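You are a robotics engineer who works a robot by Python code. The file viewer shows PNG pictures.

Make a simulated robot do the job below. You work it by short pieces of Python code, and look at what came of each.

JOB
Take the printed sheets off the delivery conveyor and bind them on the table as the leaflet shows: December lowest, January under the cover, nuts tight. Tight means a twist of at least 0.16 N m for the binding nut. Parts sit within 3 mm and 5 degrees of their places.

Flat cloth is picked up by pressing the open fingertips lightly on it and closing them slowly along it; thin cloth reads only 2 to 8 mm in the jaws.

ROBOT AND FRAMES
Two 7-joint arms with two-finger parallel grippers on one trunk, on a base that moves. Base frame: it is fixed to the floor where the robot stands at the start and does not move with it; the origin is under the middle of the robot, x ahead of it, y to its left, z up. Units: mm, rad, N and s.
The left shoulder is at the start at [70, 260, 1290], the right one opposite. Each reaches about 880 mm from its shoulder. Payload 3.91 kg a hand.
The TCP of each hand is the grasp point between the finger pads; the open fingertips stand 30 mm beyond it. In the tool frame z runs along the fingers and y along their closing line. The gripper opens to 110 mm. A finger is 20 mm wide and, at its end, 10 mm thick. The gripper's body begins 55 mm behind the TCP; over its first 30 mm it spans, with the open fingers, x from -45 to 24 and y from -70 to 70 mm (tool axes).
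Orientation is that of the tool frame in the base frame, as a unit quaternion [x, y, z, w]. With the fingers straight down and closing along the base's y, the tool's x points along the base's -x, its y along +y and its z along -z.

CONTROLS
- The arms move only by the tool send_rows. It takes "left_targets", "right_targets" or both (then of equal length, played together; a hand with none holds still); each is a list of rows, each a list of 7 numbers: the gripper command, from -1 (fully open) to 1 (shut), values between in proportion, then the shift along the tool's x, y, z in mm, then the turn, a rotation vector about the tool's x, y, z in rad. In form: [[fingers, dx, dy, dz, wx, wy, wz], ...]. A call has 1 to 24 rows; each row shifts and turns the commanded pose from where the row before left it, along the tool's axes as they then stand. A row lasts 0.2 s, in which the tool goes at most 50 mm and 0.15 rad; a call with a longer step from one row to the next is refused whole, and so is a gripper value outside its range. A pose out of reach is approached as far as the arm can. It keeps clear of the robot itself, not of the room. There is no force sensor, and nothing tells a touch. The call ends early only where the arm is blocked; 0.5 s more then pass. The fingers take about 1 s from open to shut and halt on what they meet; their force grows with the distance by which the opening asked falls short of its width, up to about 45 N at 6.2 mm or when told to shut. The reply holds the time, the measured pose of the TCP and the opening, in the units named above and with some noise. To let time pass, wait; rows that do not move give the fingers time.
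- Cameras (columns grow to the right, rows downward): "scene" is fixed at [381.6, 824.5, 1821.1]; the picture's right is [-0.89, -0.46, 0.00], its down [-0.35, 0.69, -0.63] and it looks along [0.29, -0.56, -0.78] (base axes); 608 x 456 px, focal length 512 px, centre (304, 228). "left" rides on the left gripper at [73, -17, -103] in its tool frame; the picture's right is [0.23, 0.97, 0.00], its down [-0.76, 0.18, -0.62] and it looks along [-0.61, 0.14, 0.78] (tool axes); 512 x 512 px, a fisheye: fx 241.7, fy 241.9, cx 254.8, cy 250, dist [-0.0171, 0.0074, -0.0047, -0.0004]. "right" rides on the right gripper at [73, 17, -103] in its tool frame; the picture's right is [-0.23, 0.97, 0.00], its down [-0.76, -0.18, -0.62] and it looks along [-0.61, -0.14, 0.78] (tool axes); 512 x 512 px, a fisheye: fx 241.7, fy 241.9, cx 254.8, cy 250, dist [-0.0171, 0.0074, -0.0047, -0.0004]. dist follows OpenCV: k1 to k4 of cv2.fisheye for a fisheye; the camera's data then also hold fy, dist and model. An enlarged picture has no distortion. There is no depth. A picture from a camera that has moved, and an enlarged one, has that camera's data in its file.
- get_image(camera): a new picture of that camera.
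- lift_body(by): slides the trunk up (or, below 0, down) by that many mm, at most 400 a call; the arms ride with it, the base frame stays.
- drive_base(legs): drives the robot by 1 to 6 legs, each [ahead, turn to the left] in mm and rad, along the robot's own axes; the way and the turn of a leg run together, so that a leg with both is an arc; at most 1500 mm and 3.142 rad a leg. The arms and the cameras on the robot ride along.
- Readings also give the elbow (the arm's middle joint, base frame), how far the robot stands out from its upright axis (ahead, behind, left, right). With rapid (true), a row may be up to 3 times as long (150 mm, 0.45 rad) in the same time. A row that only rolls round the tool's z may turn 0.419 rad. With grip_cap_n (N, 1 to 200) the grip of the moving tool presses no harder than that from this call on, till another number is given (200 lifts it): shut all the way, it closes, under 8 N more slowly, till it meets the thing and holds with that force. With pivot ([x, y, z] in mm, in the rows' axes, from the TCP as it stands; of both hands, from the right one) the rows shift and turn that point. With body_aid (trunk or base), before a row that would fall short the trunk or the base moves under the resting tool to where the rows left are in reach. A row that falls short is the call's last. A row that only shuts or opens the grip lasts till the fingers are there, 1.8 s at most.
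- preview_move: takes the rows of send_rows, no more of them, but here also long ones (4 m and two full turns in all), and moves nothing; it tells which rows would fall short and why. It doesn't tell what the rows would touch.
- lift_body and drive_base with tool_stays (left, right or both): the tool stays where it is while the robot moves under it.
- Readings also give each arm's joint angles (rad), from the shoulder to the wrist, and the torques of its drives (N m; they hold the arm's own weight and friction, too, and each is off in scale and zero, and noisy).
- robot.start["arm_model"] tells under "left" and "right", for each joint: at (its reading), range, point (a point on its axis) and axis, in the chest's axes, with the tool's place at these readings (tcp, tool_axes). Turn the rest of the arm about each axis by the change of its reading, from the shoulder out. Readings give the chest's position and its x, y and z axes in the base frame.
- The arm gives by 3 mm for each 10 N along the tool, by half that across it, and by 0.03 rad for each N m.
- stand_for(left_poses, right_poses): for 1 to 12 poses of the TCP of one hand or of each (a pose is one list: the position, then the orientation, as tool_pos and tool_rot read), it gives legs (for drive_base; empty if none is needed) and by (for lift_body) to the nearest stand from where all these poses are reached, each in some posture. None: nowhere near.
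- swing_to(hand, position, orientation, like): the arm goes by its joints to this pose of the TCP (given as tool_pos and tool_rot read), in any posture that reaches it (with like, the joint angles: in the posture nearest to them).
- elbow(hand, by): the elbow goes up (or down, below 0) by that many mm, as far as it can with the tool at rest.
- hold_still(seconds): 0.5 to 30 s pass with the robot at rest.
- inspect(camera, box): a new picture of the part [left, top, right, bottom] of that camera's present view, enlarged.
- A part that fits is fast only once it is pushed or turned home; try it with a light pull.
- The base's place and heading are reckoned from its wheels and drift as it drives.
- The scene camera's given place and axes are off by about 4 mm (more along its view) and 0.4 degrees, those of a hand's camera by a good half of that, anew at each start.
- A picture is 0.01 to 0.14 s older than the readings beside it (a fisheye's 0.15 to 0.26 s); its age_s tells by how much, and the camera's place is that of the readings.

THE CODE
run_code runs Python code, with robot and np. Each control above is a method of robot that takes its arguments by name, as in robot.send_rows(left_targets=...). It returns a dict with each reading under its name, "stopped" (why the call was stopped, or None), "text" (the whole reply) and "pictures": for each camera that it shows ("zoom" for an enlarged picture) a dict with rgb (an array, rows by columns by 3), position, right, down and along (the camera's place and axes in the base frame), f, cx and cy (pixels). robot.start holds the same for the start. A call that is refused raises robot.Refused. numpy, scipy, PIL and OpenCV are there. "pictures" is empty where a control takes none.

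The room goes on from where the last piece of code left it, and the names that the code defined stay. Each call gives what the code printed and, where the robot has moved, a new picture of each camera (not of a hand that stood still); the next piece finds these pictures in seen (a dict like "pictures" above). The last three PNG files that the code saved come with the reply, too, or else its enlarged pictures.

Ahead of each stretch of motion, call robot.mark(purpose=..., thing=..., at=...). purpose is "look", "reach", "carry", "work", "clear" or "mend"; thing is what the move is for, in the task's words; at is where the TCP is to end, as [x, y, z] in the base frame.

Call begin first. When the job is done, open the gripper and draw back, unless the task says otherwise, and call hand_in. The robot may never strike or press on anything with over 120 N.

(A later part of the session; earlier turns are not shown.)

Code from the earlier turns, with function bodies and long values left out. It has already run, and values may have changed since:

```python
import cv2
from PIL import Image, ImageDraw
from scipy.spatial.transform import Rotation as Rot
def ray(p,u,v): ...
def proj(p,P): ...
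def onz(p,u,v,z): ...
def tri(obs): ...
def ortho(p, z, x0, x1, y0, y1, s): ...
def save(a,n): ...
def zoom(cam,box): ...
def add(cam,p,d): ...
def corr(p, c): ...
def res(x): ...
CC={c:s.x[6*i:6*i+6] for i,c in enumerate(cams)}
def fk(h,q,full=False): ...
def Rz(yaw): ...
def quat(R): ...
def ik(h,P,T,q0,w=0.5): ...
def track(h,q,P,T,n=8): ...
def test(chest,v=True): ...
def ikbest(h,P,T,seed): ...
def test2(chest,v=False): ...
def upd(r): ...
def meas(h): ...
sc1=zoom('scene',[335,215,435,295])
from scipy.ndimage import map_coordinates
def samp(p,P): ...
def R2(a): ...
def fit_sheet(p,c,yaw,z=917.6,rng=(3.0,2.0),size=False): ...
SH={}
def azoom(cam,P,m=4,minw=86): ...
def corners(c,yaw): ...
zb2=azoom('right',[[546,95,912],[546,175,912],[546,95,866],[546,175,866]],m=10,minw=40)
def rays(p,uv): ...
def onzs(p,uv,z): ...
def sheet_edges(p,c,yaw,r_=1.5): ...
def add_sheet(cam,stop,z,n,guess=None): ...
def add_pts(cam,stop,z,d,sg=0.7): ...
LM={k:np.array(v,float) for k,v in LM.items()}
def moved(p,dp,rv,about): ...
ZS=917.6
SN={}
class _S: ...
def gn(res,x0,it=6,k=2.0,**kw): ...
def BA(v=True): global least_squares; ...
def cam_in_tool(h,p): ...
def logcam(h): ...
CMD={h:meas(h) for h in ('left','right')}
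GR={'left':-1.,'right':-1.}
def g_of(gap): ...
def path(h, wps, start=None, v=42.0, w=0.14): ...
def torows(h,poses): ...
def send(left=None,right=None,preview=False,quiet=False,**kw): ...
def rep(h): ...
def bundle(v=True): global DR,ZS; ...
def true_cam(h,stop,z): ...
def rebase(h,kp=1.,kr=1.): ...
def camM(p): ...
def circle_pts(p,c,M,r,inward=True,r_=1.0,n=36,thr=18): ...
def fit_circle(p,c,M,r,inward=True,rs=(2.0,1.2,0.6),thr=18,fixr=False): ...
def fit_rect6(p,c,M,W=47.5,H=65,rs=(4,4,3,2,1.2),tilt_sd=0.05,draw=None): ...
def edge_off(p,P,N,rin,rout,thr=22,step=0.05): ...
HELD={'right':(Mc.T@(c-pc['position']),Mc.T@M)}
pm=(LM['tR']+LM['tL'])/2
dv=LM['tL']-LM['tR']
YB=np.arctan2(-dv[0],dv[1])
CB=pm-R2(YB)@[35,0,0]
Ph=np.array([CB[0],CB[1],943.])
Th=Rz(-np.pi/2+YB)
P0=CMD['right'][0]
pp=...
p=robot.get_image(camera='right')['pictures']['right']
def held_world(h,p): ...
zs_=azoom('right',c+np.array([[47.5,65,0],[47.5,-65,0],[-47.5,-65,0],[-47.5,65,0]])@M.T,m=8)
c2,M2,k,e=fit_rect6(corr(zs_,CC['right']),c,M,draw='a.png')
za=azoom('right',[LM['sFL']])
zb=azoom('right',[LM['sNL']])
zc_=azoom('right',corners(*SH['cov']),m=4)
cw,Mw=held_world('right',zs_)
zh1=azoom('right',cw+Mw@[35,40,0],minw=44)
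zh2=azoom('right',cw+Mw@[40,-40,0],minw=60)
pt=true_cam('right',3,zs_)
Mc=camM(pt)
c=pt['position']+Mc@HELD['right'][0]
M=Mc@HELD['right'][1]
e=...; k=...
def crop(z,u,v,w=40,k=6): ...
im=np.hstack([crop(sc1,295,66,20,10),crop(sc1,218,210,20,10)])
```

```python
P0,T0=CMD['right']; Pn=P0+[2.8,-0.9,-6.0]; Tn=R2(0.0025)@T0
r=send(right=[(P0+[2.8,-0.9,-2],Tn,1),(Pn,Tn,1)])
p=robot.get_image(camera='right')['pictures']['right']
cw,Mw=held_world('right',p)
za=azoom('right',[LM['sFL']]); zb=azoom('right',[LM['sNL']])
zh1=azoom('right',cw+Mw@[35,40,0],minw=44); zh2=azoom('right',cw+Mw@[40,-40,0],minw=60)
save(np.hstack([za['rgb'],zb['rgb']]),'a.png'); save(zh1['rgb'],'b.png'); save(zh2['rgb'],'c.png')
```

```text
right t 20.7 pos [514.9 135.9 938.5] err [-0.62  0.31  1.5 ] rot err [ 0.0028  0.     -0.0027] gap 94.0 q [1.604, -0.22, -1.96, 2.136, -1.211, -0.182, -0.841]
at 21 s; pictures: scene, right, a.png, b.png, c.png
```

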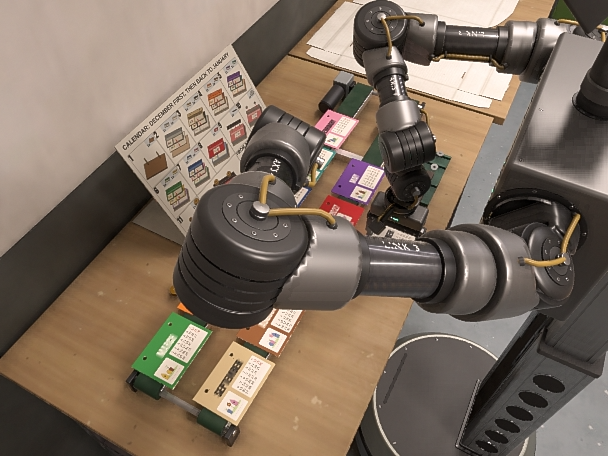

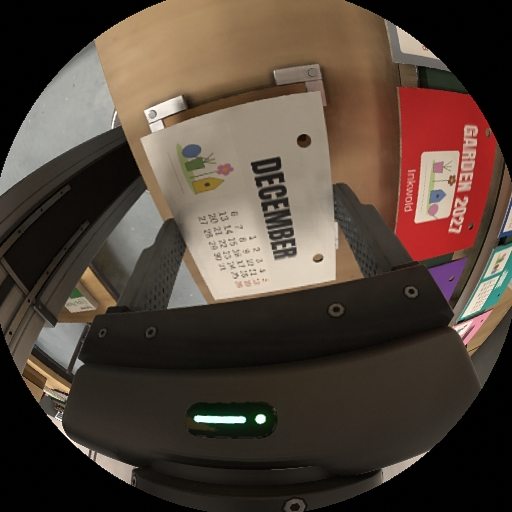

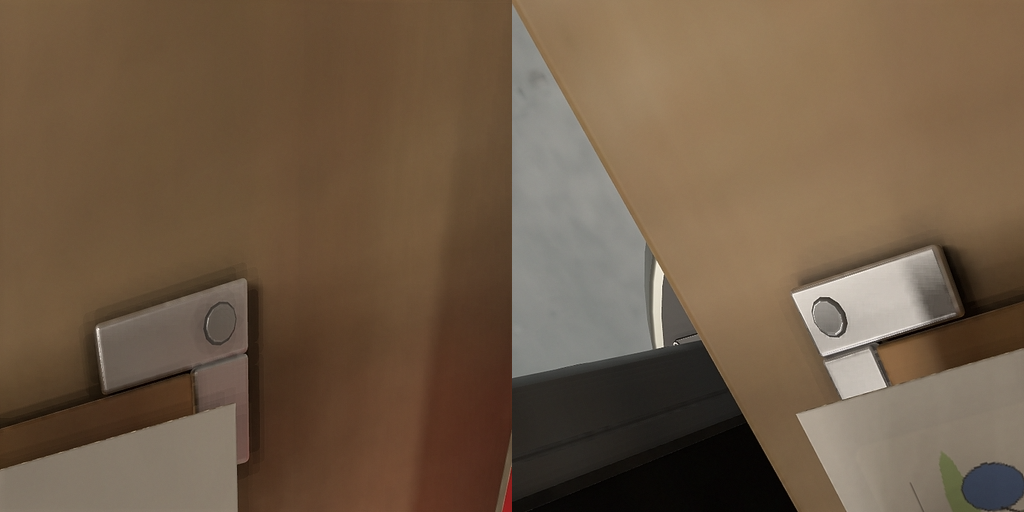

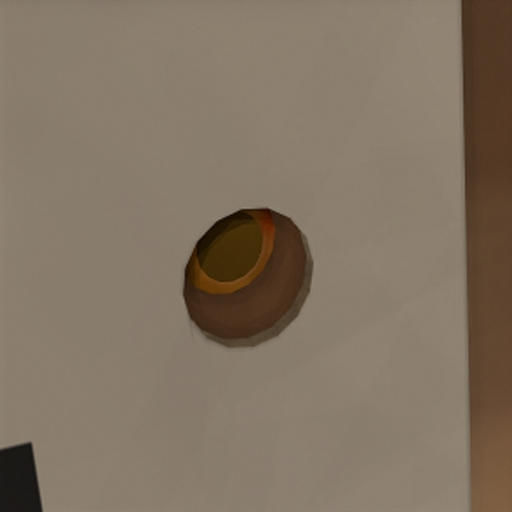

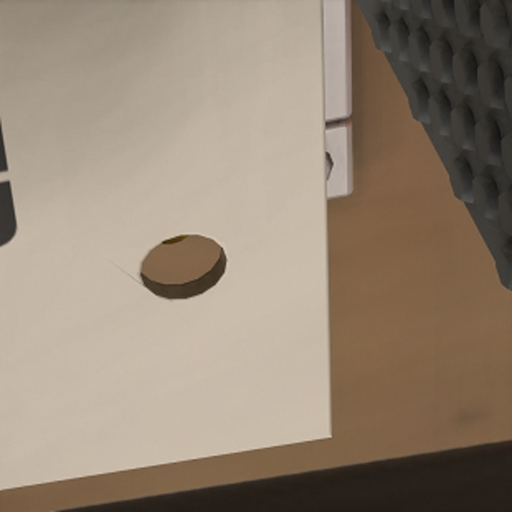

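```python
zc_=azoom('right',corners(*SH['cov']),m=4)
add_sheet('right',4,zc_,'cov')
def screw(pc,k,g=None):
    c,r,n,e=fit_circle(pc,LM[k] if g is None else g,np.eye(3),3.0,inward=False,rs=(2.5,2,1.2,0.7),thr=15)
    return c,r,n,e
for z,k in ((za,'sFL'),(zb,'sNL')):
    pc=corr(z,CC['right']); c,r_,n,e=screw(pc,k); print(k,c-LM[k],r_,n,e,proj(pc,c))
add_pts('right',4,za,{'sFL':(219.7,323)},0.5); add_pts('right',4,zb,{'sNL':(317,317)},0.5); add_pts('right',4,zh1,{'tL':(229.5,247)},2.0)
bundle(False); print(SN['right',4])
pt=true_cam('right',4,zh1); Mc=camM(pt); c=pt['position']+Mc@HELD['right'][0]; M=Mc@HELD['right'][1]
print('sheet',c,Rot.from_matrix(M).as_rotvec(),proj(pt,LM['tL']))
print('hole L - post',c+M@[35.1,39.9,0]-LM['tL'],'hole R - post',c+M@[35.1,-40.1,0]-LM['tR'])
pt2=true_cam('right',4,zh2); print(proj(pt2,[LM['tR'],LM['tR']+[0,-1.9,0],LM['tR']+[0,-3,-1.1]]))
```

```text
sFL [ 0.7137 -0.0456  0.    ] 2.9189150806154998 31 0.027266564471157384 [220.1452 322.8949]
sNL [ 1.0966 -0.1088  0.    ] 2.8670418499705637 23 0.0823407738990114 [314.7612 318.08  ]

rms 1.04087734342281 ZS 918.3608942830537 +- 1.647786833367834 DR [-0.5973 -0.728   0.0082]
scene [ 1.5949  1.0734 -9.2806 -0.0085  0.0007 -0.0041] [1.1786 1.2571 1.4256 0.0003 0.0012 0.0014]
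left [ 0.3161  1.5788 -1.0358 -0.0007  0.0003  0.0011] [0.6415 1.1352 1.3388 0.0014 0.0016 0.0017]
right [-0.4278 -0.2939  3.4716 -0.001   0.0006  0.0046] [0.4211 1.0806 1.3244 0.001  0.0013 0.0014]
sNR [455.2   60.48 866.48]; sNL [454.26 211.27 866.52]; sFR [571.45  61.08 866.65]; sFL [570.23 212.08 866.74]; bNR [461.7   67.51 866.35]; bNL [461.1  204.42 868.82]; bFR [563.71  68.62 871.06]; bFL [563.09 205.44 866.73]; tR [548.1   96.19 912.12]; tL [547.46 175.9  912.33]; 
[-0.6415 -0.0295  1.0089 -0.0001  0.0003  0.    ]
sheet [512.6814 135.3359 917.9154] [0.0017 0.0021 0.0048] [227.4255 249.0204]
hole L - post [ 0.1268 -0.4951  5.5849] hole R - post [-0.1315 -0.7906  5.6532]
[[170.1176 219.66  ]
 [171.4321 235.438 ]
 [169.6923 236.8409]]
at 21 s; pictures: 147_zoom.png
```

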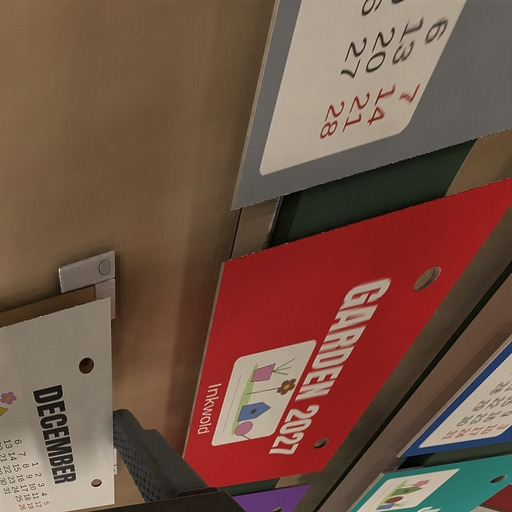

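```python
P0,T0=CMD['right']; Tn=R2(0.002)@T0; Pn=P0+[0,0.5,0]
TGT={'right':(Pn[:2].copy(),Tn)}; print(TGT)
pp=[(Pn+[0,0,-2],Tn,1),(Pn+[0,0,-5],Tn,1),(Pn+[0,0,-9],Tn,1),(Pn+[0,0,-17],Tn,1),(Pn+[0,0,-27],Tn,1),(Pn+[0,0,-34],Tn,1),(Pn+[0,0,-37],Tn,1)]
r=send(right=pp)
p=robot.get_image(camera='right')['pictures']['right']
def sheet_zoom(h,c,M,m=8): return azoom(h,c+np.array([[47.5,65,0],[47.5,-65,0],[-47.5,-65,0],[-47.5,65,0]])@M.T,m=m)
c,M=held_world('right',p); zs_=sheet_zoom('right',c,M)
c2,M2,k,e=fit_rect6(corr(zs_,CC['right']),c,M,draw='a.png'); print(c2,c2-c,Rot.from_matrix(M2).as_rotvec(),Rot.from_matrix(M2@M.T).as_rotvec(),k,e)
```

```text
{'right': (array([515.5227, 136.0851]), array([[-0.0131,  0.9999,  0.    ],
       [ 0.9999,  0.0131,  0.    ],
       [ 0.    ,  0.    , -1.    ]]))}
right t 22.5 pos [512.7 137.  899.9] err [-2.82  0.91 -0.1 ] rot err [0.0028 0.0028 0.0038] gap 94.0 q [1.527, -0.232, -2.046, 2.065, -1.171, -0.253, -0.911]
[512.5744 136.1878 879.1737] [0.0467 0.0113 0.0366] [0.0016 0.004  0.0149] [ 0.      0.0008 -0.0001] 121 0.021836428089876847
at 23 s; pictures: scene, right, a.png
```

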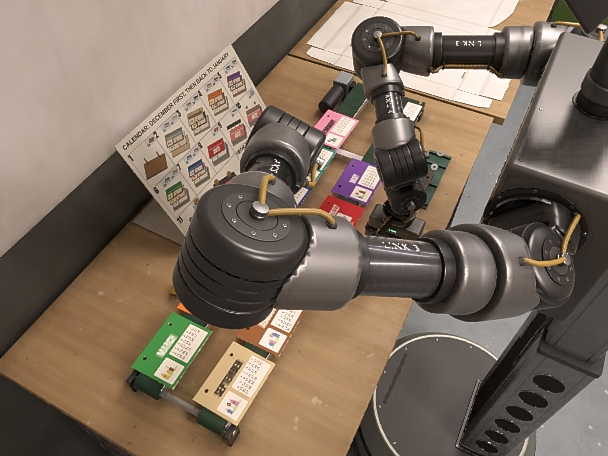

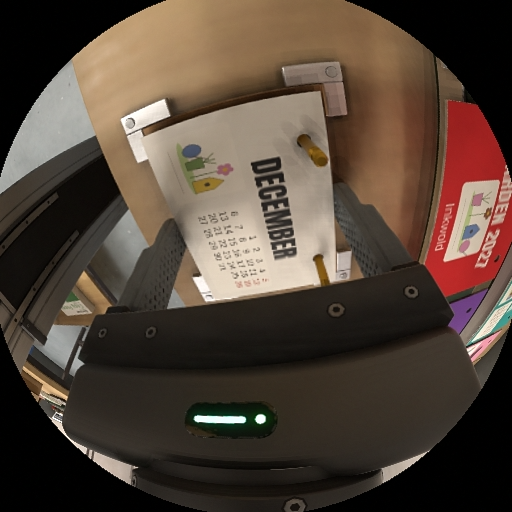

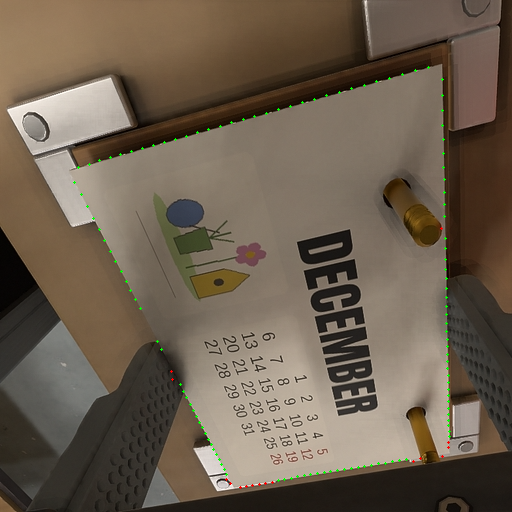

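```python
za=azoom('right',[LM['sFL']]); zb=azoom('right',[LM['sNL']]); zc=azoom('right',[LM['sFR']]); zt=azoom('right',[LM['tL']])
for z,k in ((za,'sFL'),(zb,'sNL'),(zc,'sFR')):
    pc=corr(z,CC['right']); c,r_,n,e=screw(pc,k); print(k,c-LM[k],r_,n,e,proj(pc,c)); add_pts('right',5,z,{k:proj(pc,c)},1.0)
pc=corr(zt,CC['right']); c,r_,n,e=fit_circle(pc,LM['tL'],np.eye(3),1.95,inward=False,rs=(1.5,1,.5),thr=10); print(c-LM['tL'],r_,n,e,proj(pc,c))
save(np.hstack([za['rgb'],zb['rgb']]),'a.png'); save(np.hstack([zc['rgb'],zt['rgb']]),'b.png')
robot.mark(purpose='clear',thing='December sheet',at=list(CMD['right'][0]))
r=send(right=[(*CMD['right'],-1)])
p=robot.get_image(camera='right')['pictures']['right']
c,M=held_world('right',p); zs_=sheet_zoom('right',c-[0,0,9],M)
c2,M2,k,e=fit_rect6(corr(zs_,CC['right']),c-[0,0,9],M,draw='c.png'); print(c2,c2-c,Rot.from_matrix(M2).as_rotvec(),k,e)
```

```text
sFL [ 0.3038 -0.2512  0.    ] 2.9601674964152886 32 0.0343257995426236 [207.8584 331.1954]
sNL [-0.4506 -0.2991  0.    ] 2.8450844169726106 29 0.0711500269524663 [319.6093 325.0962]
sFR [ 0.4513 -0.8487  0.    ] 2.8012274933397414 31 0.05068979859859324 [231.9516 247.1685]
[ 0.3083 -0.1596  0.    ] 1.9922148654758458 34 0.012764722849802457 [226.8071 291.8626]
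right t 23.3 pos [514.1 136.  900.5] err [-1.42 -0.09  0.5 ] rot err [0.0028 0.0028 0.0038] gap 109.9 q [1.527, -0.229, -2.046, 2.065, -1.169, -0.253, -0.913]
[512.7262 134.0356 869.9853] [-0.284   0.0082 -8.2959] [ 0.0006 -0.0018  0.0067] 137 0.015731026631877754
at 23 s; pictures: scene, right, a.png, b.png, c.png
```

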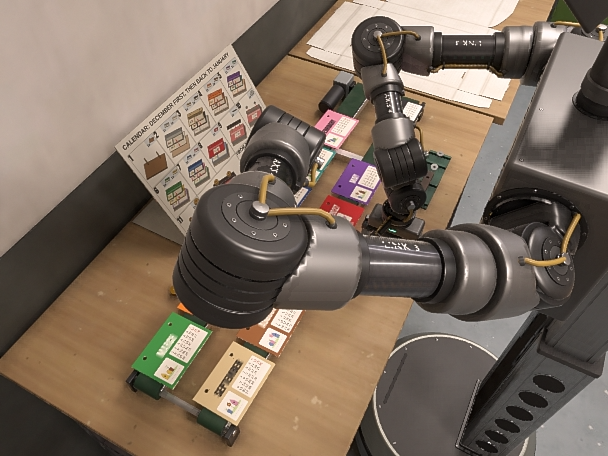

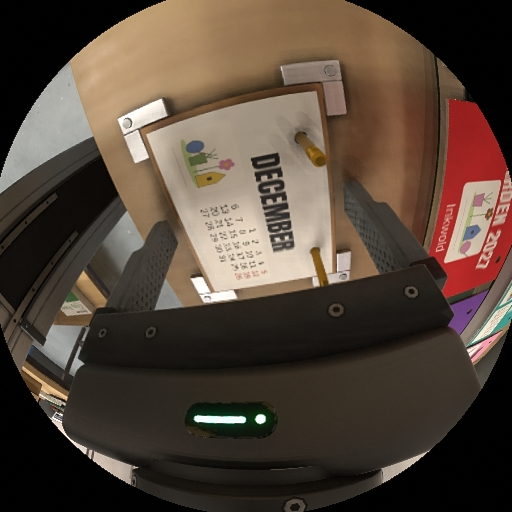

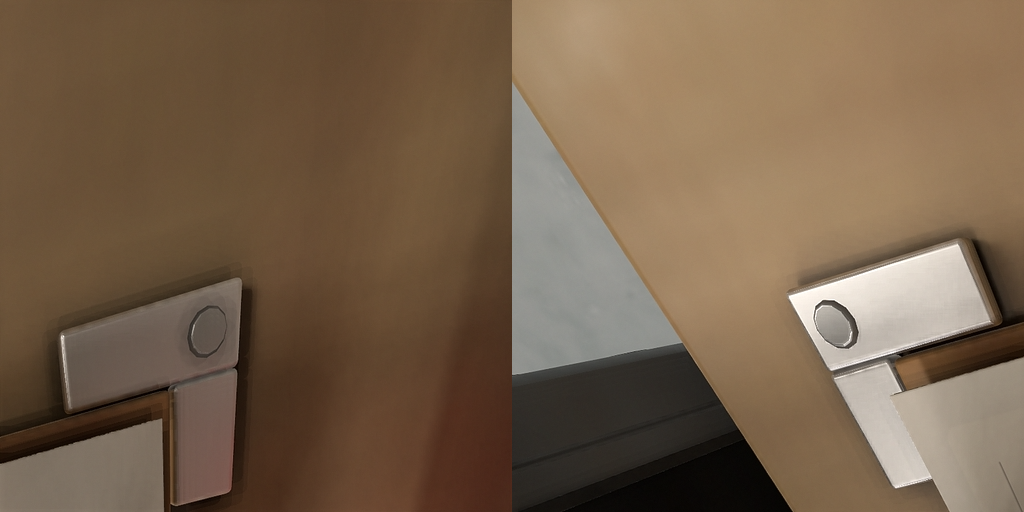

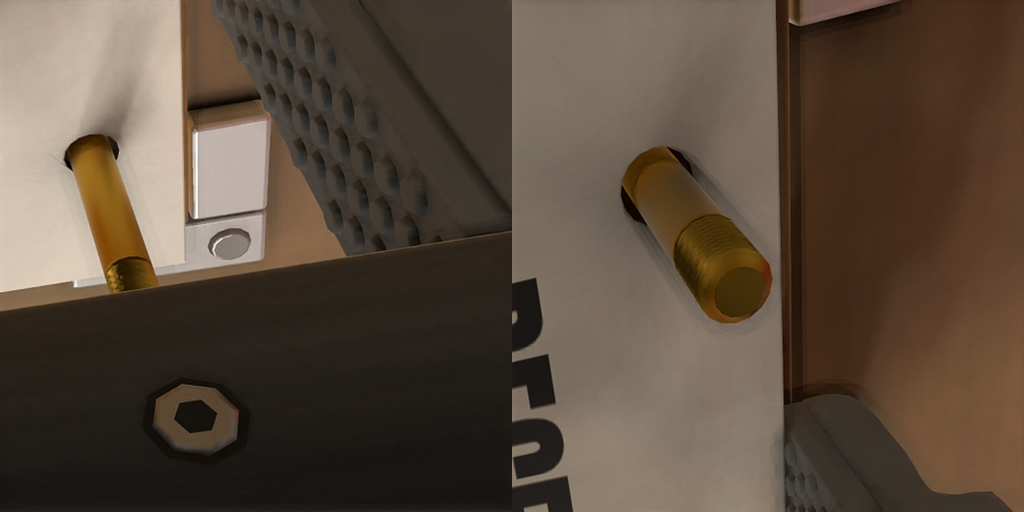

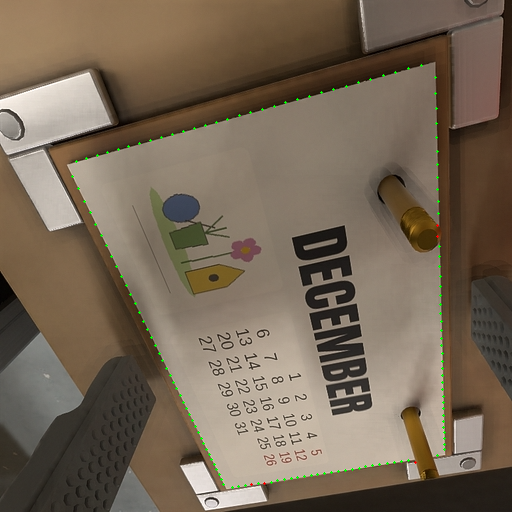

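```python
add_pts('right',5,zt,{'tL':(226.8,291.9)},0.7)
bundle(False)
REF={'right':dict(held=HELD['right'],xy=TGT['right'][0],T=TGT['right'][1])}
STACK=870.6
ORI={'left':np.pi/2,'right':-np.pi/2}
def hold(h,n): return [(*CMD[h],GR[h])]*n
# right: up and on to above October
P0,T0=CMD['right']; c,yaw=SH['oct']
pr=path('right',[(P0+[0,0,50],None,-1,30),(P0+[25,-60,95],None,-1),([c[0],c[1]+30,1005],Rz(ORI['right']+yaw),-1),([c[0],c[1],985],None,-1,25)])
c,yaw=SH['nov']; Pl=np.array([c[0],c[1],978.])
pl=path('left',[(Pl+[-2,25,50],Rz(ORI['left']+yaw),-1,32),(Pl,None,-1,22)])
pl=hold('left',len(pr)-len(pl))+pl
print(len(pr),len(pl)); print(send(left=pl,right=pr,preview=True))
robot.mark(purpose='reach',thing='November sheet',at=[c[0],c[1],940])
r=send(left=pl,right=pr)
ZL={n:azoom('left',corners(*SH[n]),m=6) for n in ('nov','apr','cov')}
for n,z in ZL.items():
    c,yaw,sz,k,e=fit_sheet(corr(z,CC['left']),SH[n][0],SH[n][1],z=ZS,rng=(3.5,3.5,3.5,3,2,1.5))
    print(n,(c-SH[n][0]).round(1),round(np.degrees(yaw-SH[n][1]),2),sz.round(1),k,round(e,2),z['f'])
ZR={n:azoom('right',corners(*SH[n]),m=6) for n in ('oct',)}
for n,z in ZR.items():
    c,yaw,sz,k,e=fit_sheet(corr(z,CC['right']),SH[n][0],SH[n][1],z=ZS,rng=(3.5,3.5,3.5,3,2,1.5))
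    print(n,(c-SH[n][0]).round(1),round(np.degrees(yaw-SH[n][1]),2),sz.round(1),k,round(e,2),z['f'])
zw=azoom('right',[[505,-185,872],[505,-255,872]],m=16)
save(zw['rgb'],'a.png')
```

```text
rms 1.0473601509242632 ZS 918.4089741316689 +- 1.6518013263064462 DR [-0.5915 -0.7105  0.0082]
scene [ 1.5689  0.9894 -9.2778 -0.0085  0.0008 -0.0041] [1.1733 1.2557 1.4254 0.0003 0.0012 0.0014]
left [ 0.2942  1.5822 -1.0789 -0.0007  0.0003  0.0011] [0.6294 1.134  1.3405 0.0014 0.0016 0.0017]
right [-0.4861 -0.3506  3.5728 -0.0008  0.0006  0.0048] [0.4072 1.0796 1.3255 0.001  0.0013 0.0014]
sNR [455.22  60.44 866.52]; sNL [454.27 211.21 866.66]; sFR [571.48  61.04 866.69]; sFL [570.25 212.03 866.77]; bNR [461.72  67.47 866.39]; bNL [461.12 204.38 868.88]; bFR [563.74  68.57 871.08]; bFL [563.11 205.4  866.79]; tR [548.13  96.15 912.16]; tL [547.56 175.88 911.96]; 
14 14
every row is in reach
left t 26.7 pos [651.1 282.8 978.1] err [-0.6   2.77  0.1 ] rot err [0.0028 0.0028 0.0003] gap 110.0 q [1.81, 0.344, -2.119, 2.128, -1.059, -0.038, -1.438]
right t 26.7 pos [ 653.7 -290.   982.8] err [-2.24  1.73 -2.2 ] rot err [-0.0028 -0.      0.0008] gap 109.9 q [1.833, 1.047, -2.117, 2.033, -1.229, -0.023, -2.211]
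nov [ 1.  -0.1  0. ] 0.06 [ 94.7 129.7] 88 0.02 510.9
apr [0.5 0.1 0. ] 0.11 [ 95.2 129.8] 75 0.03 240.8
cov [1.2 0.1 0. ] 0.02 [ 94.7 130. ] 49 0.04 200.1
oct [-0.1 -0.6  0. ] -0.12 [ 96.1 131.1] 76 0.05 522.8
at 27 s; pictures: scene, right, left, a.png
```

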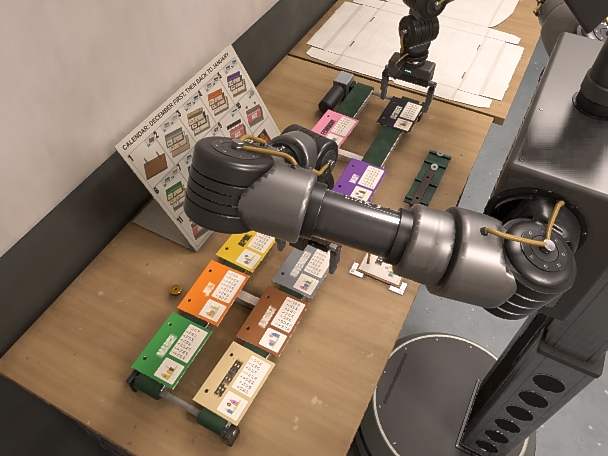

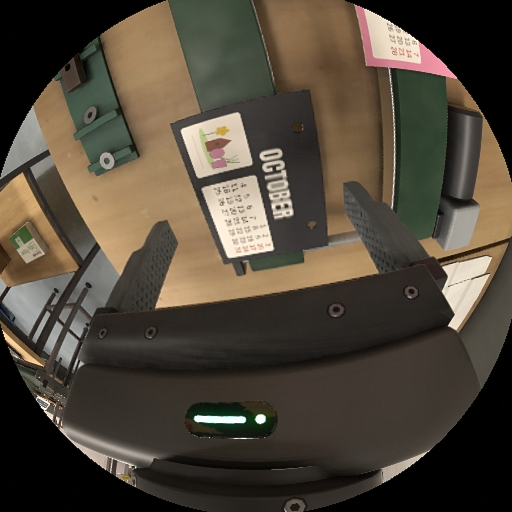

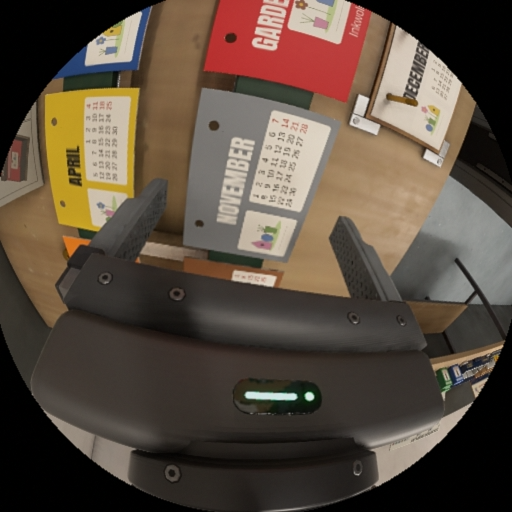

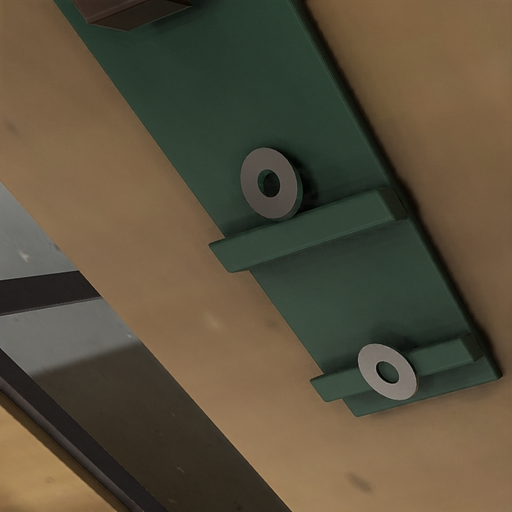

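```python
for n,z in ZL.items(): add_sheet('left',6,z,n)
add_sheet('right',6,ZR['oct'],'oct'); ZW={6:zw}
import io,contextlib
def qb():
    with contextlib.redirect_stdout(io.StringIO()): bundle(False)
qb(); print(SN['left',6],SN['right',6],CC)
CMD['left']=(CMD['left'][0]+[-1.3,2.5,0],Rot.from_rotvec([.0015,.0015,0]).as_matrix()@CMD['left'][1])
def measure_held(h,c,M,draw='a.png'):
    z=sheet_zoom(h,c,M); pc=corr(z,CC[h])
    c2,M2,k,e=fit_rect6(pc,c,M,draw=draw); Mc=camM(pc)
    HELD[h]=(Mc.T@(c2-pc['position']),Mc.T@M2)
    print('held',h,c2.round(1),Rot.from_matrix(M2).as_rotvec(),'inliers',k,round(e,3),'in cam',HELD[h][0].round(2))
    return c2,M2,k
def grip_rows(h,n,zg=940.5):
    c,yaw=SH[n]; Pg=np.array([c[0],c[1],zg]); T=Rz(ORI[h]+yaw)
    pp=path(h,[(Pg+[0,0,14],T,-1,32),(Pg,None,None,14)]); return pp+[(Pg,T,1)],Pg
pp,Pg=grip_rows('left','nov')
robot.mark(purpose='reach',thing='November sheet',at=list(Pg))
r=send(left=pp[:-1],quiet=True); r=send(left=pp[-1:],grip_cap_n=15)
measure_held('left',SH['nov'][0],R2(SH['nov'][1]))
f1=zoom('left',[125,165,211,251]); f2=zoom('left',[300,200,386,286]); save(np.hstack([f1['rgb'],f2['rgb']]),'b.png')
```

```text
[-0.4647 -0.0187  0.3287 -0.0002  0.0009 -0.0006] [ 0.0396  0.1259 -1.2726 -0.0005  0.0003  0.0012] {'scene': array([ 1.4664,  1.2785, -9.3489, -0.0084,  0.0007, -0.0043]), 'left': array([ 0.5999,  1.7634, -1.1988, -0.0007,  0.0005,  0.0015]), 'right': array([-0.4265, -0.5212,  3.7168, -0.001 ,  0.0009,  0.0045])}
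left t 29.2 pos [652.5 279.1 940. ] err [ 0.78 -0.98 -0.5 ] rot err [ 0.0029  0.0056 -0.0027] gap 94.3 q [1.721, 0.325, -2.147, 2.066, -1.038, -0.106, -1.48]
held left [651.7 279.3 919.3] [ 0.0015 -0.0062 -0.0136] inliers 96 0.02 in cam [ -0.59 -20.35 144.34]
at 29 s; pictures: scene, left, a.png, b.png
```

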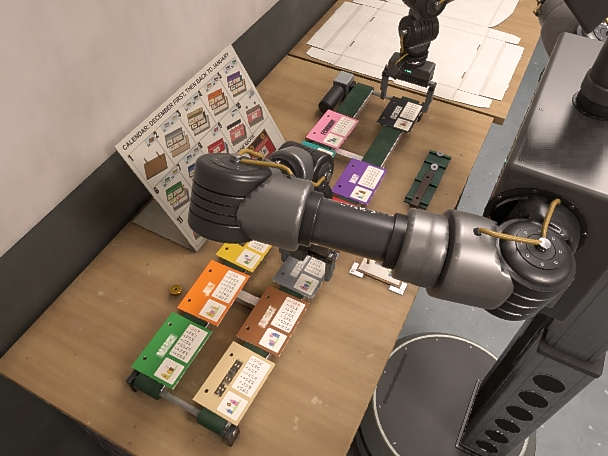

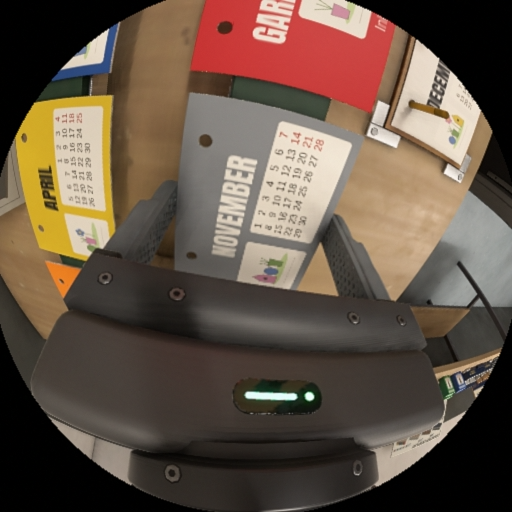

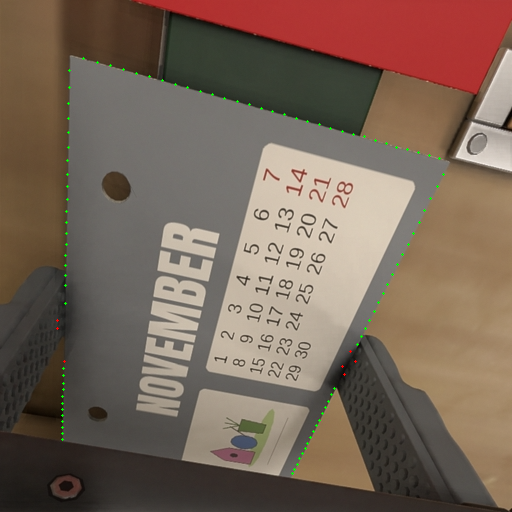

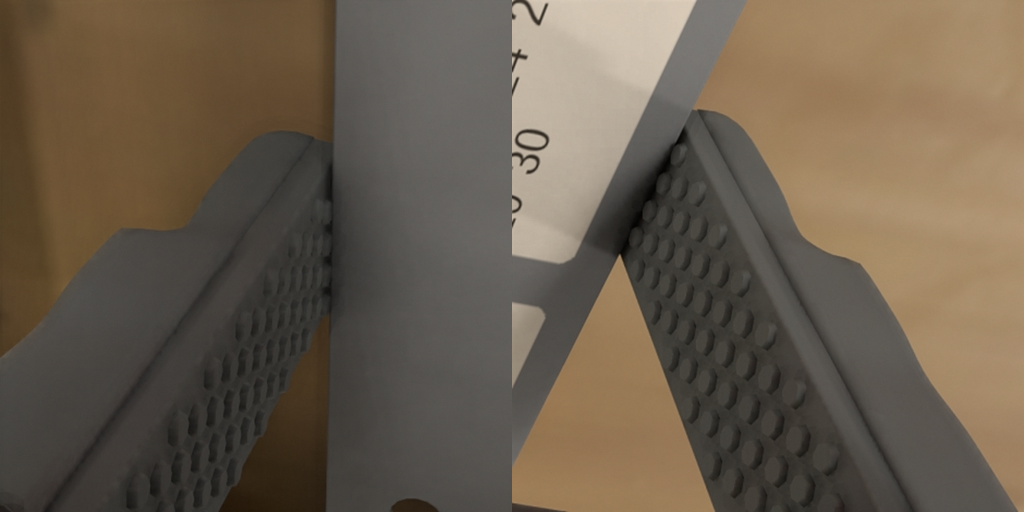

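```python
def fit_rect6(p,c,M,W=47.5,H=65,rs=(4,3,2,1.2,0.8),tilt_sd=0.05,draw=None,holes=((35.05,40,3.78),(35.05,-40,3.78))):
    c=np.array(c,float); M=M.copy(); M0=M.copy(); o0=np.array(p['position'])
    loc=[];nn=[]
    for t in np.linspace(-(H-3),H-3,41): loc+=[[W,t,0],[-W,t,0]]; nn+=[[1,0,0],[-1,0,0]]
    for t in np.linspace(-(W-3),W-3,31): loc+=[[t,H,0],[t,-H,0]]; nn+=[[0,1,0],[0,-1,0]]
    ne=len(loc)
    for hx,hy,hr in holes:
        for a in np.linspace(0,2*np.pi,24,endpoint=False):
            loc.append([hx+hr*np.cos(a),hy+hr*np.sin(a),0]); nn.append([-np.cos(a),-np.sin(a),0])
    loc=np.array(loc,float); nn=np.array(nn,float); tg=np.c_[-nn[:,1],nn[:,0],nn[:,2]]
    for r_ in rs:
        P=c+loc@M.T; N=nn@M.T; o=edge_off(p,P,N,r_,r_+.5); ok=~np.isnan(o)
        if r_>2.5: ok[ne:]=False
        D=(P+N*o[:,None])[ok]-o0
        def f(x):
            Mx=M@Rot.from_rotvec(x[3:]).as_matrix(); cx=c+x[:3]
            n=np.cross(cx+loc[ok]@Mx.T-o0,tg[ok]@Mx.T); n/=np.linalg.norm(n,axis=1)[:,None]
            return np.r_[(D*n).sum(1)/0.1,Rot.from_matrix(M0.T@Mx).as_rotvec()[:2]/(tilt_sd if r_<=2.5 else 0.0015),x[:3]/5]
        s=gn(f,np.zeros(6),it=4,k=max(1.0,r_))
        c=c+s.x[:3]; M=M@Rot.from_rotvec(s.x[3:]).as_matrix()
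    if draw:
        im=Image.fromarray(p['rgb']); dr=ImageDraw.Draw(im)
        for (u,v),e in zip(proj(p,D+o0),s.fun): dr.ellipse([u-1,v-1,u+1,v+1],fill='lime' if abs(e)<2 else 'red')
        im.save(draw)
    return c,M,int((abs(s.fun[:-5])<2).sum()),float(np.median(abs(s.fun))*.1)
measure_held('left',SH['nov'][0],R2(SH['nov'][1]))
pm=(LM['tR']+LM['tL'])/2; dv=LM['tL']-LM['tR']; YB=np.arctan2(-dv[0],dv[1]); CB=pm-R2(YB)@[35.05,0,0]; print(CB,YB)
def carry_rows(h,Ph,Th):
    P0=CMD[h][0]; d=Ph-P0; d[2]=0; L_=np.linalg.norm(d); u=d/L_
    pp=path(h,[(P0+[0,0,20],None,1,17),(P0+u*25+[0,0,40],None,1,32),(Ph-u*25+[0,0,36],Th,1),(Ph+[0,0,14],None,1,28),(Ph,None,1,13)])
    return pp
Ph=np.array([CB[0],CB[1],941.5]); Th=Rz(np.pi/2+YB)
robot.mark(purpose='carry',thing='November sheet',at=[CB[0],CB[1],900])
r=send(left=carry_rows('left',Ph,Th))
def locate(h,v=True):
    ks=('sFR','sNR') if h=='left' else ('sFL','sNL'); tk='tR' if h=='left' else 'tL'
    Z=[azoom(h,[LM[k]]) for k in ks]; obs=[]
    for z,k in zip(Z,ks):
        pc=corr(z,CC[h]); best=None
        for dx in (0,-1.5,1.5):
            for dy in (0,-1.5,1.5):
                c,r_,n,e=screw(pc,k,LM[k]+[dx,dy,0])
                if 2.6<r_<3.2 and (best is None or n>best[2]): best=(c,r_,n,e)
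        c,r_,n,e=best; obs.append((pc,k,proj(pc,c)))
        if v: print(k,(c-LM[k]).round(2),round(r_,2),n,round(e,3))
    def f(x):
        return np.concatenate([(proj(moved(pc,x[:3],x[3:],pc['position']),LM[k])-uv)/0.7 for pc,k,uv in obs]+[x/[1.2,1.2,1.2,.002,.002,.004]])
    x=gn(f,np.zeros(6)).x
    if v: print('camera fix',x)
    ims=[]
    for z,(pc,k,uv) in zip(Z,obs):
        im=Image.fromarray(z['rgb']); ImageDraw.Draw(im).ellipse([uv[0]-2,uv[1]-2,uv[0]+2,uv[1]+2],fill='lime'); ims.append(np.array(im.crop((uv[0]-64,uv[1]-64,uv[0]+64,uv[1]+64)).resize((256,256))))
    return (lambda z:moved(corr(z,CC[h]),x[:3],x[3:],corr(z,CC[h])['position'])),np.vstack(ims)
def hover_check(h):
    p=robot.get_image(camera=h)['pictures'][h]; old=HELD[h]
    cw,Mw=held_world(h,p); measure_held(h,cw,Mw)
    print('slip',(HELD[h][0]-old[0]).round(2),Rot.from_matrix(HELD[h][1]@old[1].T).as_rotvec())
    fix,im=locate(h); pt=fix(p); Mc=camM(pt); c=pt['position']+Mc@HELD[h][0]; M=Mc@HELD[h][1]
    sy,tk=(-40,'tR') if h=='left' else (40,'tL')
    zh=azoom(h,cw+Mw@[35,sy,0],minw=44); pz=fix(zh)
    t,r_,n,e=fit_circle(pz,LM[tk],np.eye(3),1.98,inward=False,rs=(1.2,0.8,.4),thr=7,fixr=True)
    print('tip seen',(t-LM[tk]).round(2),round(r_,2),n,round(e,3))
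    a=np.linspace(0,6.28,24); I=Image.fromarray(np.clip(zh['rgb']*1.5,0,255).astype(np.uint8)); dr=ImageDraw.Draw(I)
    for cc,col in ((LM[tk],'cyan'),(t,'lime')):
        for u,v_ in proj(pz,cc+1.98*np.c_[np.cos(a),np.sin(a),0*a]): dr.point([u,v_],fill=col)
    I=np.array(I.crop((128,128,384,384)).resize((512,512)))
    save(np.hstack([I,im]),'b.png')
    eL=c+M@[35.05,40,0]-LM['tL']; eR=c+M@[35.05,-40,0]-LM['tR']
    print('hole-post L',eL.round(2),'R',eR.round(2),'tilt',Rot.from_matrix(M).as_rotvec()[:2])
    return c,M,eL,eR,t-LM[tk],n
HC=hover_check('left')
```

```text
held left [651.8 279.3 919.2] [ 0.0014 -0.0025 -0.0134] inliers 127 0.035 in cam [ -0.65 -20.38 144.38]
[512.8526 135.7677 912.0852] 0.007230224659333886
left t 31.4 pos [514.8 133.3 940.7] err [ 1.95 -2.47 -0.8 ] rot err [ 0.0014 -0.0014 -0.0016] gap 94.3 q [1.682, -0.206, -2.039, 2.204, -1.107, -0.188, -0.791]
held left [514.9 134.3 920.5] [ 0.0018 -0.0102  0.0071] inliers 113 0.049 in cam [ -0.64 -20.35 144.41]
slip [0.01 0.03 0.02] [-0.0005 -0.0009 -0.0005]
Traceback (most recent call last):
  File "code43", line 72, in <module>
    HC=hover_check('left')
  File "code43", line 59, in hover_check
    fix,im=locate(h); pt=fix(p); Mc=camM(pt); c=pt['position']+Mc@HELD[h][0]; M=Mc@HELD[h][1]
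           ~~~~~~^^^
  File "code43", line 45, in locate
    c,r_,n,e=best; obs.append((pc,k,proj(pc,c)))
    ^^^^^^^^
TypeError: cannot unpack non-iterable NoneType object
at 31 s; pictures: scene, left, a.png
```

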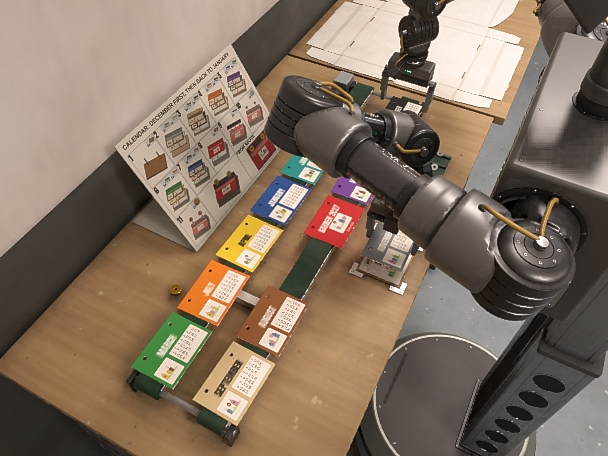

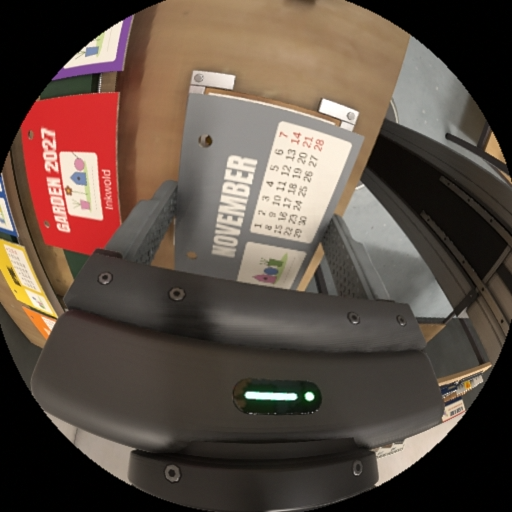

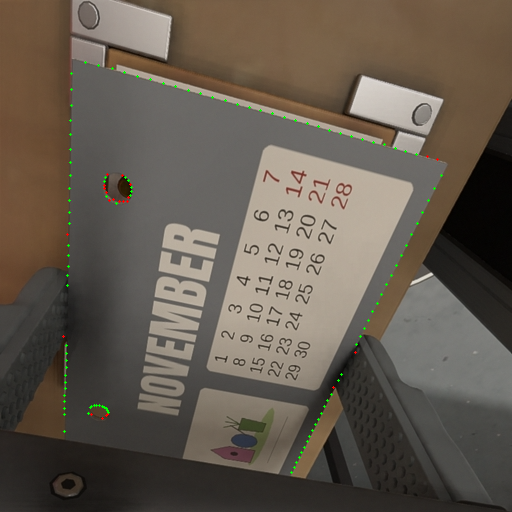

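```python
def patch(pc,c,M,half,s=12):
    t=np.arange(-half*s,half*s+1)/s; A_,B_=np.meshgrid(t,t,indexing='ij')
    P=c+A_[...,None]*M[:,0]+B_[...,None]*M[:,1]
    uv=proj(pc,P).astype(np.float32)
    return cv2.remap(pc['rgb'].astype(np.float32),uv[...,0],uv[...,1],cv2.INTER_CUBIC),t
def ring(pc,c,r,M=np.eye(3),rng=4.,s=12,cap=12,sg=1.2,mask=None):
    im,t=patch(pc,np.array(c,float),M,int(np.ceil(r+rng+1)),s)
    im=cv2.GaussianBlur(im,(0,0),sg); ga=np.gradient(im,axis=0); gb=np.gradient(im,axis=1)
    mag=np.sqrt((ga**2+gb**2).sum(-1)); w=np.minimum(1,cap/np.maximum(mag,1e-6))**.7
    if mask is not None:
        A_,B_=np.meshgrid(t,t,indexing='ij'); w=w*mask(c+A_[...,None]*M[:,0]+B_[...,None]*M[:,1])
    k=int(rng*s); ii=np.arange(-k,k+1)+len(t)//2; I,J=np.meshgrid(ii,ii,indexing='ij'); S=np.zeros(I.shape)
    for a in np.linspace(0,2*np.pi,60,endpoint=False):
        rad=np.sqrt(((ga*np.cos(a)+gb*np.sin(a))**2).sum(-1)); tan=np.sqrt(((-ga*np.sin(a)+gb*np.cos(a))**2).sum(-1))
        S+=map_coordinates(np.maximum(rad-tan,0)*w,[I+r*s*np.cos(a),J+r*s*np.sin(a)],order=1)
    S=cv2.GaussianBlur(S,(0,0),0.7); i,j=np.unravel_index(S.argmax(),S.shape)
    return c+M@[t[ii[i]],t[ii[j]],0],S.max()/60
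def locate(h,v=True,ks=None):
    ks=ks or (('sFR','sNR') if h=='left' else ('sFL','sNL'))
    Z=[azoom(h,[LM[k]]) for k in ks]; obs=[]
    for z,k in zip(Z,ks):
        pc=corr(z,CC[h]); c,sc=ring(pc,LM[k],2.9); obs.append((pc,k,proj(pc,c)))
        if v: print(k,(c-LM[k]).round(2),round(sc,1),end='; ')
    def f(x):
        return np.concatenate([(proj(moved(pc,x[:3],x[3:],pc['position']),LM[k])-uv)/0.7 for pc,k,uv in obs]+[x/[1.2,1.2,1.2,.002,.002,.004]])
    x=gn(f,np.zeros(6)).x
    if v: print('camera fix',x)
    ims=[]
    for z,(pc,k,uv) in zip(Z,obs):
        im=Image.fromarray(z['rgb']); ImageDraw.Draw(im).ellipse([uv[0]-1,uv[1]-1,uv[0]+1,uv[1]+1],fill='lime'); ims.append(np.array(im.crop((int(uv[0])-48,int(uv[1])-48,int(uv[0])+48,int(uv[1])+48)).resize((256,256))))
    return (lambda z:moved(corr(z,CC[h]),x[:3],x[3:],corr(z,CC[h])['position'])),np.vstack(ims[:2])
def hover_check(h):
    p=robot.get_image(camera=h)['pictures'][h]; old=HELD[h]
    cw,Mw=held_world(h,p); measure_held(h,cw,Mw)
    print('slip',(HELD[h][0]-old[0]).round(2),Rot.from_matrix(HELD[h][1]@old[1].T).as_rotvec())
    fix,im=locate(h); pt=fix(p); Mc=camM(pt); c=pt['position']+Mc@HELD[h][0]; M=Mc@HELD[h][1]
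    sy,tk=(-40,'tR') if h=='left' else (40,'tL')
    zh=azoom(h,cw+Mw@[35,sy,0],minw=44); pz=fix(zh); hc=c+M@[35.05,sy,0]
    def mask(P):
        o=pz['position']; D=P-o; m=1
        for dz in (0,-1.8):
            Q=o+D*((hc[2]+dz-o[2])/D[...,2])[...,None]; m=m*(np.linalg.norm((Q-hc)[...,:2],axis=-1)<3.45)
        return m
    t,sc=ring(pz,LM[tk],1.98,rng=1.0,s=20,mask=mask,sg=1.5)
    print('tip seen',(t-LM[tk]).round(2),round(sc,2))
    a=np.linspace(0,6.28,24); I=Image.fromarray(np.clip(zh['rgb']*1.5,0,255).astype(np.uint8)); dr=ImageDraw.Draw(I)
    for cc,col in ((LM[tk],'cyan'),(t,'lime')):
        for u,v_ in proj(pz,cc+1.98*np.c_[np.cos(a),np.sin(a),0*a]): dr.point([u,v_],fill=col)
    I=np.array(I.crop((128,128,384,384)).resize((512,512)))
    save(np.hstack([I,im]),'b.png')
    eL=c+M@[35.05,40,0]-LM['tL']; eR=c+M@[35.05,-40,0]-LM['tR']
    print('hole-post L',eL.round(2),'R',eR.round(2),'tilt',Rot.from_matrix(M).as_rotvec()[:2])
    return c,M,eL,eR,t-LM[tk],sc
HC=hover_check('left')
```

```text
held left [514.9 134.3 920.5] [ 0.002  -0.0104  0.0069] inliers 120 0.052 in cam [ -0.65 -20.33 144.38]
slip [-0.01  0.02 -0.03] [-0.0002 -0.0003 -0.    ]
sFR [0.25 0.33 0.  ] 12.3; sNR [2.25 0.   0.  ] 13.2; camera fix [-0.8419 -0.1816  3.035  -0.0001  0.0005 -0.0027]
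tip seen [0.35 0.6  0.  ] 2.95
hole-post L [ 1.43 -1.56 12.  ] R [ 1.19 -1.83 11.62] tilt [ 0.0019 -0.0099]
at 31 s; pictures: a.png, b.png
```

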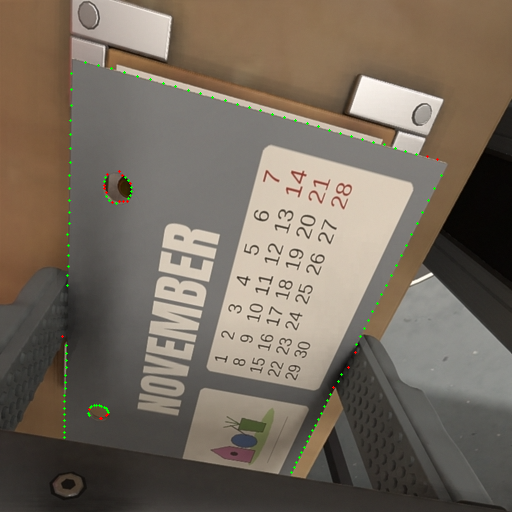

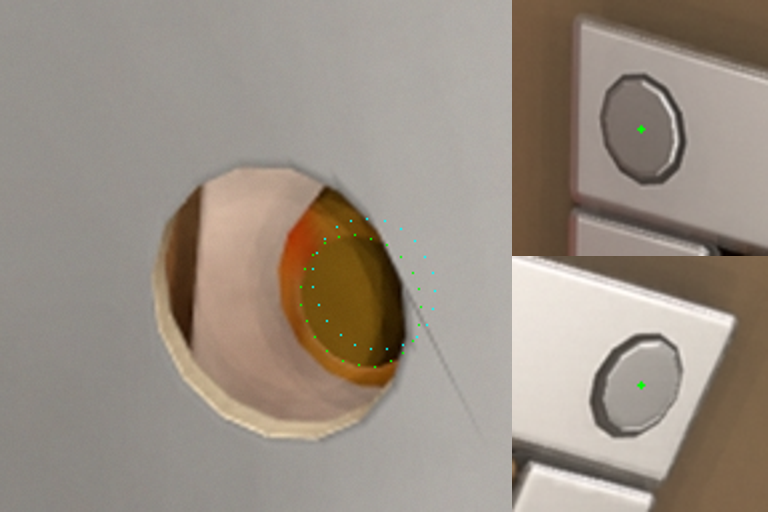

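```python
h='left'
zc_=azoom(h,corners(*SH['cov']),m=4); print(add_sheet(h,7,zc_,'cov'))
for k in ('sFR','sNR'):
    z=azoom(h,[LM[k]]); pc=corr(z,CC[h]); c,sc=ring(pc,LM[k],2.9); add_pts(h,7,z,{k:proj(pc,c)},0.7)
p=robot.get_image(camera=h)['pictures'][h]; cw,Mw=held_world(h,p)
zh=azoom(h,cw+Mw@[35,-40,0],minw=44)
add_pts(h,7,zh,{'tR':(128+361/2,128+301/2)},1.5)
bundle(True); print(SN[h,7])
pt=true_cam(h,7,zh); Mc=camM(pt); c=pt['position']+Mc@HELD[h][0]; M=Mc@HELD[h][1]
print('sheet',c,Rot.from_matrix(M).as_rotvec(),proj(pt,LM['tR']))
print('hole L - post',c+M@[35.05,40,0]-LM['tL'],'hole R - post',c+M@[35.05,-40,0]-LM['tR'])
```

```text
6
scene 0 mar 0.13; scene 0 sep 0.39; scene 0 jul 0.16; scene 0 aug 0.25; scene 0 apr 0.21; scene 0 nov 0.36; scene 0 jan 0.12; scene 0 cov 0.21; scene 0 jun 0.26; scene 0 may 0.28; scene 0 feb 0.2; scene 0 dec 0.11; scene 0 oct 0.11; right 1 cov 0.14; right 1 may 0.13; right 1 dec 0.17; right 1 nov 0.41; right 1 jan 0.09; right 1 jun 0.09; left 1 nov 0.07; left 1 aug 0.14; left 1 sep 0.06; left 1 jul 0.2; left 1 apr 0.24; left 0 aug 0.32; left 0 sep 1.01; left 0 may 0.19; left 0 cov 0.17; right 0 may 0.17; right 0 cov 0.21; right 0 dec 0.22; right 2 dec 0.11; right 2 feb 0.19; right 2 may 0.14; right 3 cov 0.08; right 4 cov 0.08; left 6 nov 0.07; left 6 apr 0.29; left 6 cov 0.1; right 6 oct 0.15; left 7 cov 0.67; 
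 right 1 {'sNR': 0.6, 'sNL': 0.1, 'sFR': 0.4, 'sFL': 0.3, 'bNR': 1.0, 'bNL': 0.7, 'bFR': 0.0, 'bFL': 1.8}
 right 1 {'tR': 0.8, 'tL': 2.8}
 scene 0 {'sFR': 0.5, 'sFL': 0.2, 'sNL': 0.2, 'bFL': 0.8, 'bNL': 0.6, 'tR': 1.0, 'tL': 1.7}
 scene 0 {'sNR': 0.1, 'sNL': 0.5, 'bNR': 0.8}
 left 0 {'sNR': 0.8, 'sNL': 0.6, 'sFR': 0.7, 'sFL': 0.8, 'bNR': 2.2, 'bNL': 3.4}
 left 0 {'tR': 1.9, 'tL': 0.4, 'sFR': 1.1}
 right 0 {'sNR': 1.2, 'sNL': 0.7, 'sFR': 0.4, 'bNR': 0.9, 'tR': 2.2}
 right 3 {'sFL': 0.2}
 right 3 {'sNL': 0.3}
 right 3 {'tL': 6.2}
 right 3 {'sFR': 1.2}
 right 4 {'sFL': 0.2}
 right 4 {'sNL': 0.2}
 right 4 {'tL': 1.9}
 right 5 {'sFL': 0.5}
 right 5 {'sNL': 0.8}
 right 5 {'sFR': 0.1}
 right 5 {'tL': 0.3}
 left 7 {'sFR': 0.6}
 left 7 {'sNR': 0.3}
 left 7 {'tR': 5.6}
rms 1.1161221806127428 ZS 918.3978803863756 +- 1.6653987195665119 DR [-0.4371 -1.1223  0.0082]
scene [ 1.6262  1.4949 -9.4444 -0.0084  0.0006 -0.0045] [1.0694 1.2228 1.4045 0.0003 0.001  0.0013]
left [ 0.8046  1.7595 -1.3453 -0.0011  0.0006  0.0014] [0.4878 1.1101 1.3312 0.0011 0.0012 0.0013]
right [-0.3452 -0.5732  3.7325 -0.001   0.001   0.0043] [0.3865 1.0835 1.3327 0.0009 0.0011 0.0012]
sNR [455.36  60.19 866.29]; sNL [454.38 211.19 866.63]; sFR [571.72  61.09 866.72]; sFL [570.35 212.05 866.77]; bNR [461.88  67.47 866.41]; bNL [461.23 204.38 868.9 ]; bFR [563.89  68.63 871.1 ]; bFL [563.2  205.43 866.8 ]; tR [548.31  96.48 912.78]; tL [547.67 175.93 911.99]; 
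[-0.4103 -0.3721  3.232   0.0011  0.0005 -0.0001]
sheet [514.2023 133.9922 923.9739] [ 0.0035 -0.0098  0.0069] [314.0388 277.6581]
hole L - post [ 1.2998 -1.6944 12.4607] hole R - post [ 1.2134 -2.2422 11.3989]
at 31 s; pictures: 209_zoom.png, 211_zoom.png, 214_zoom.png
```

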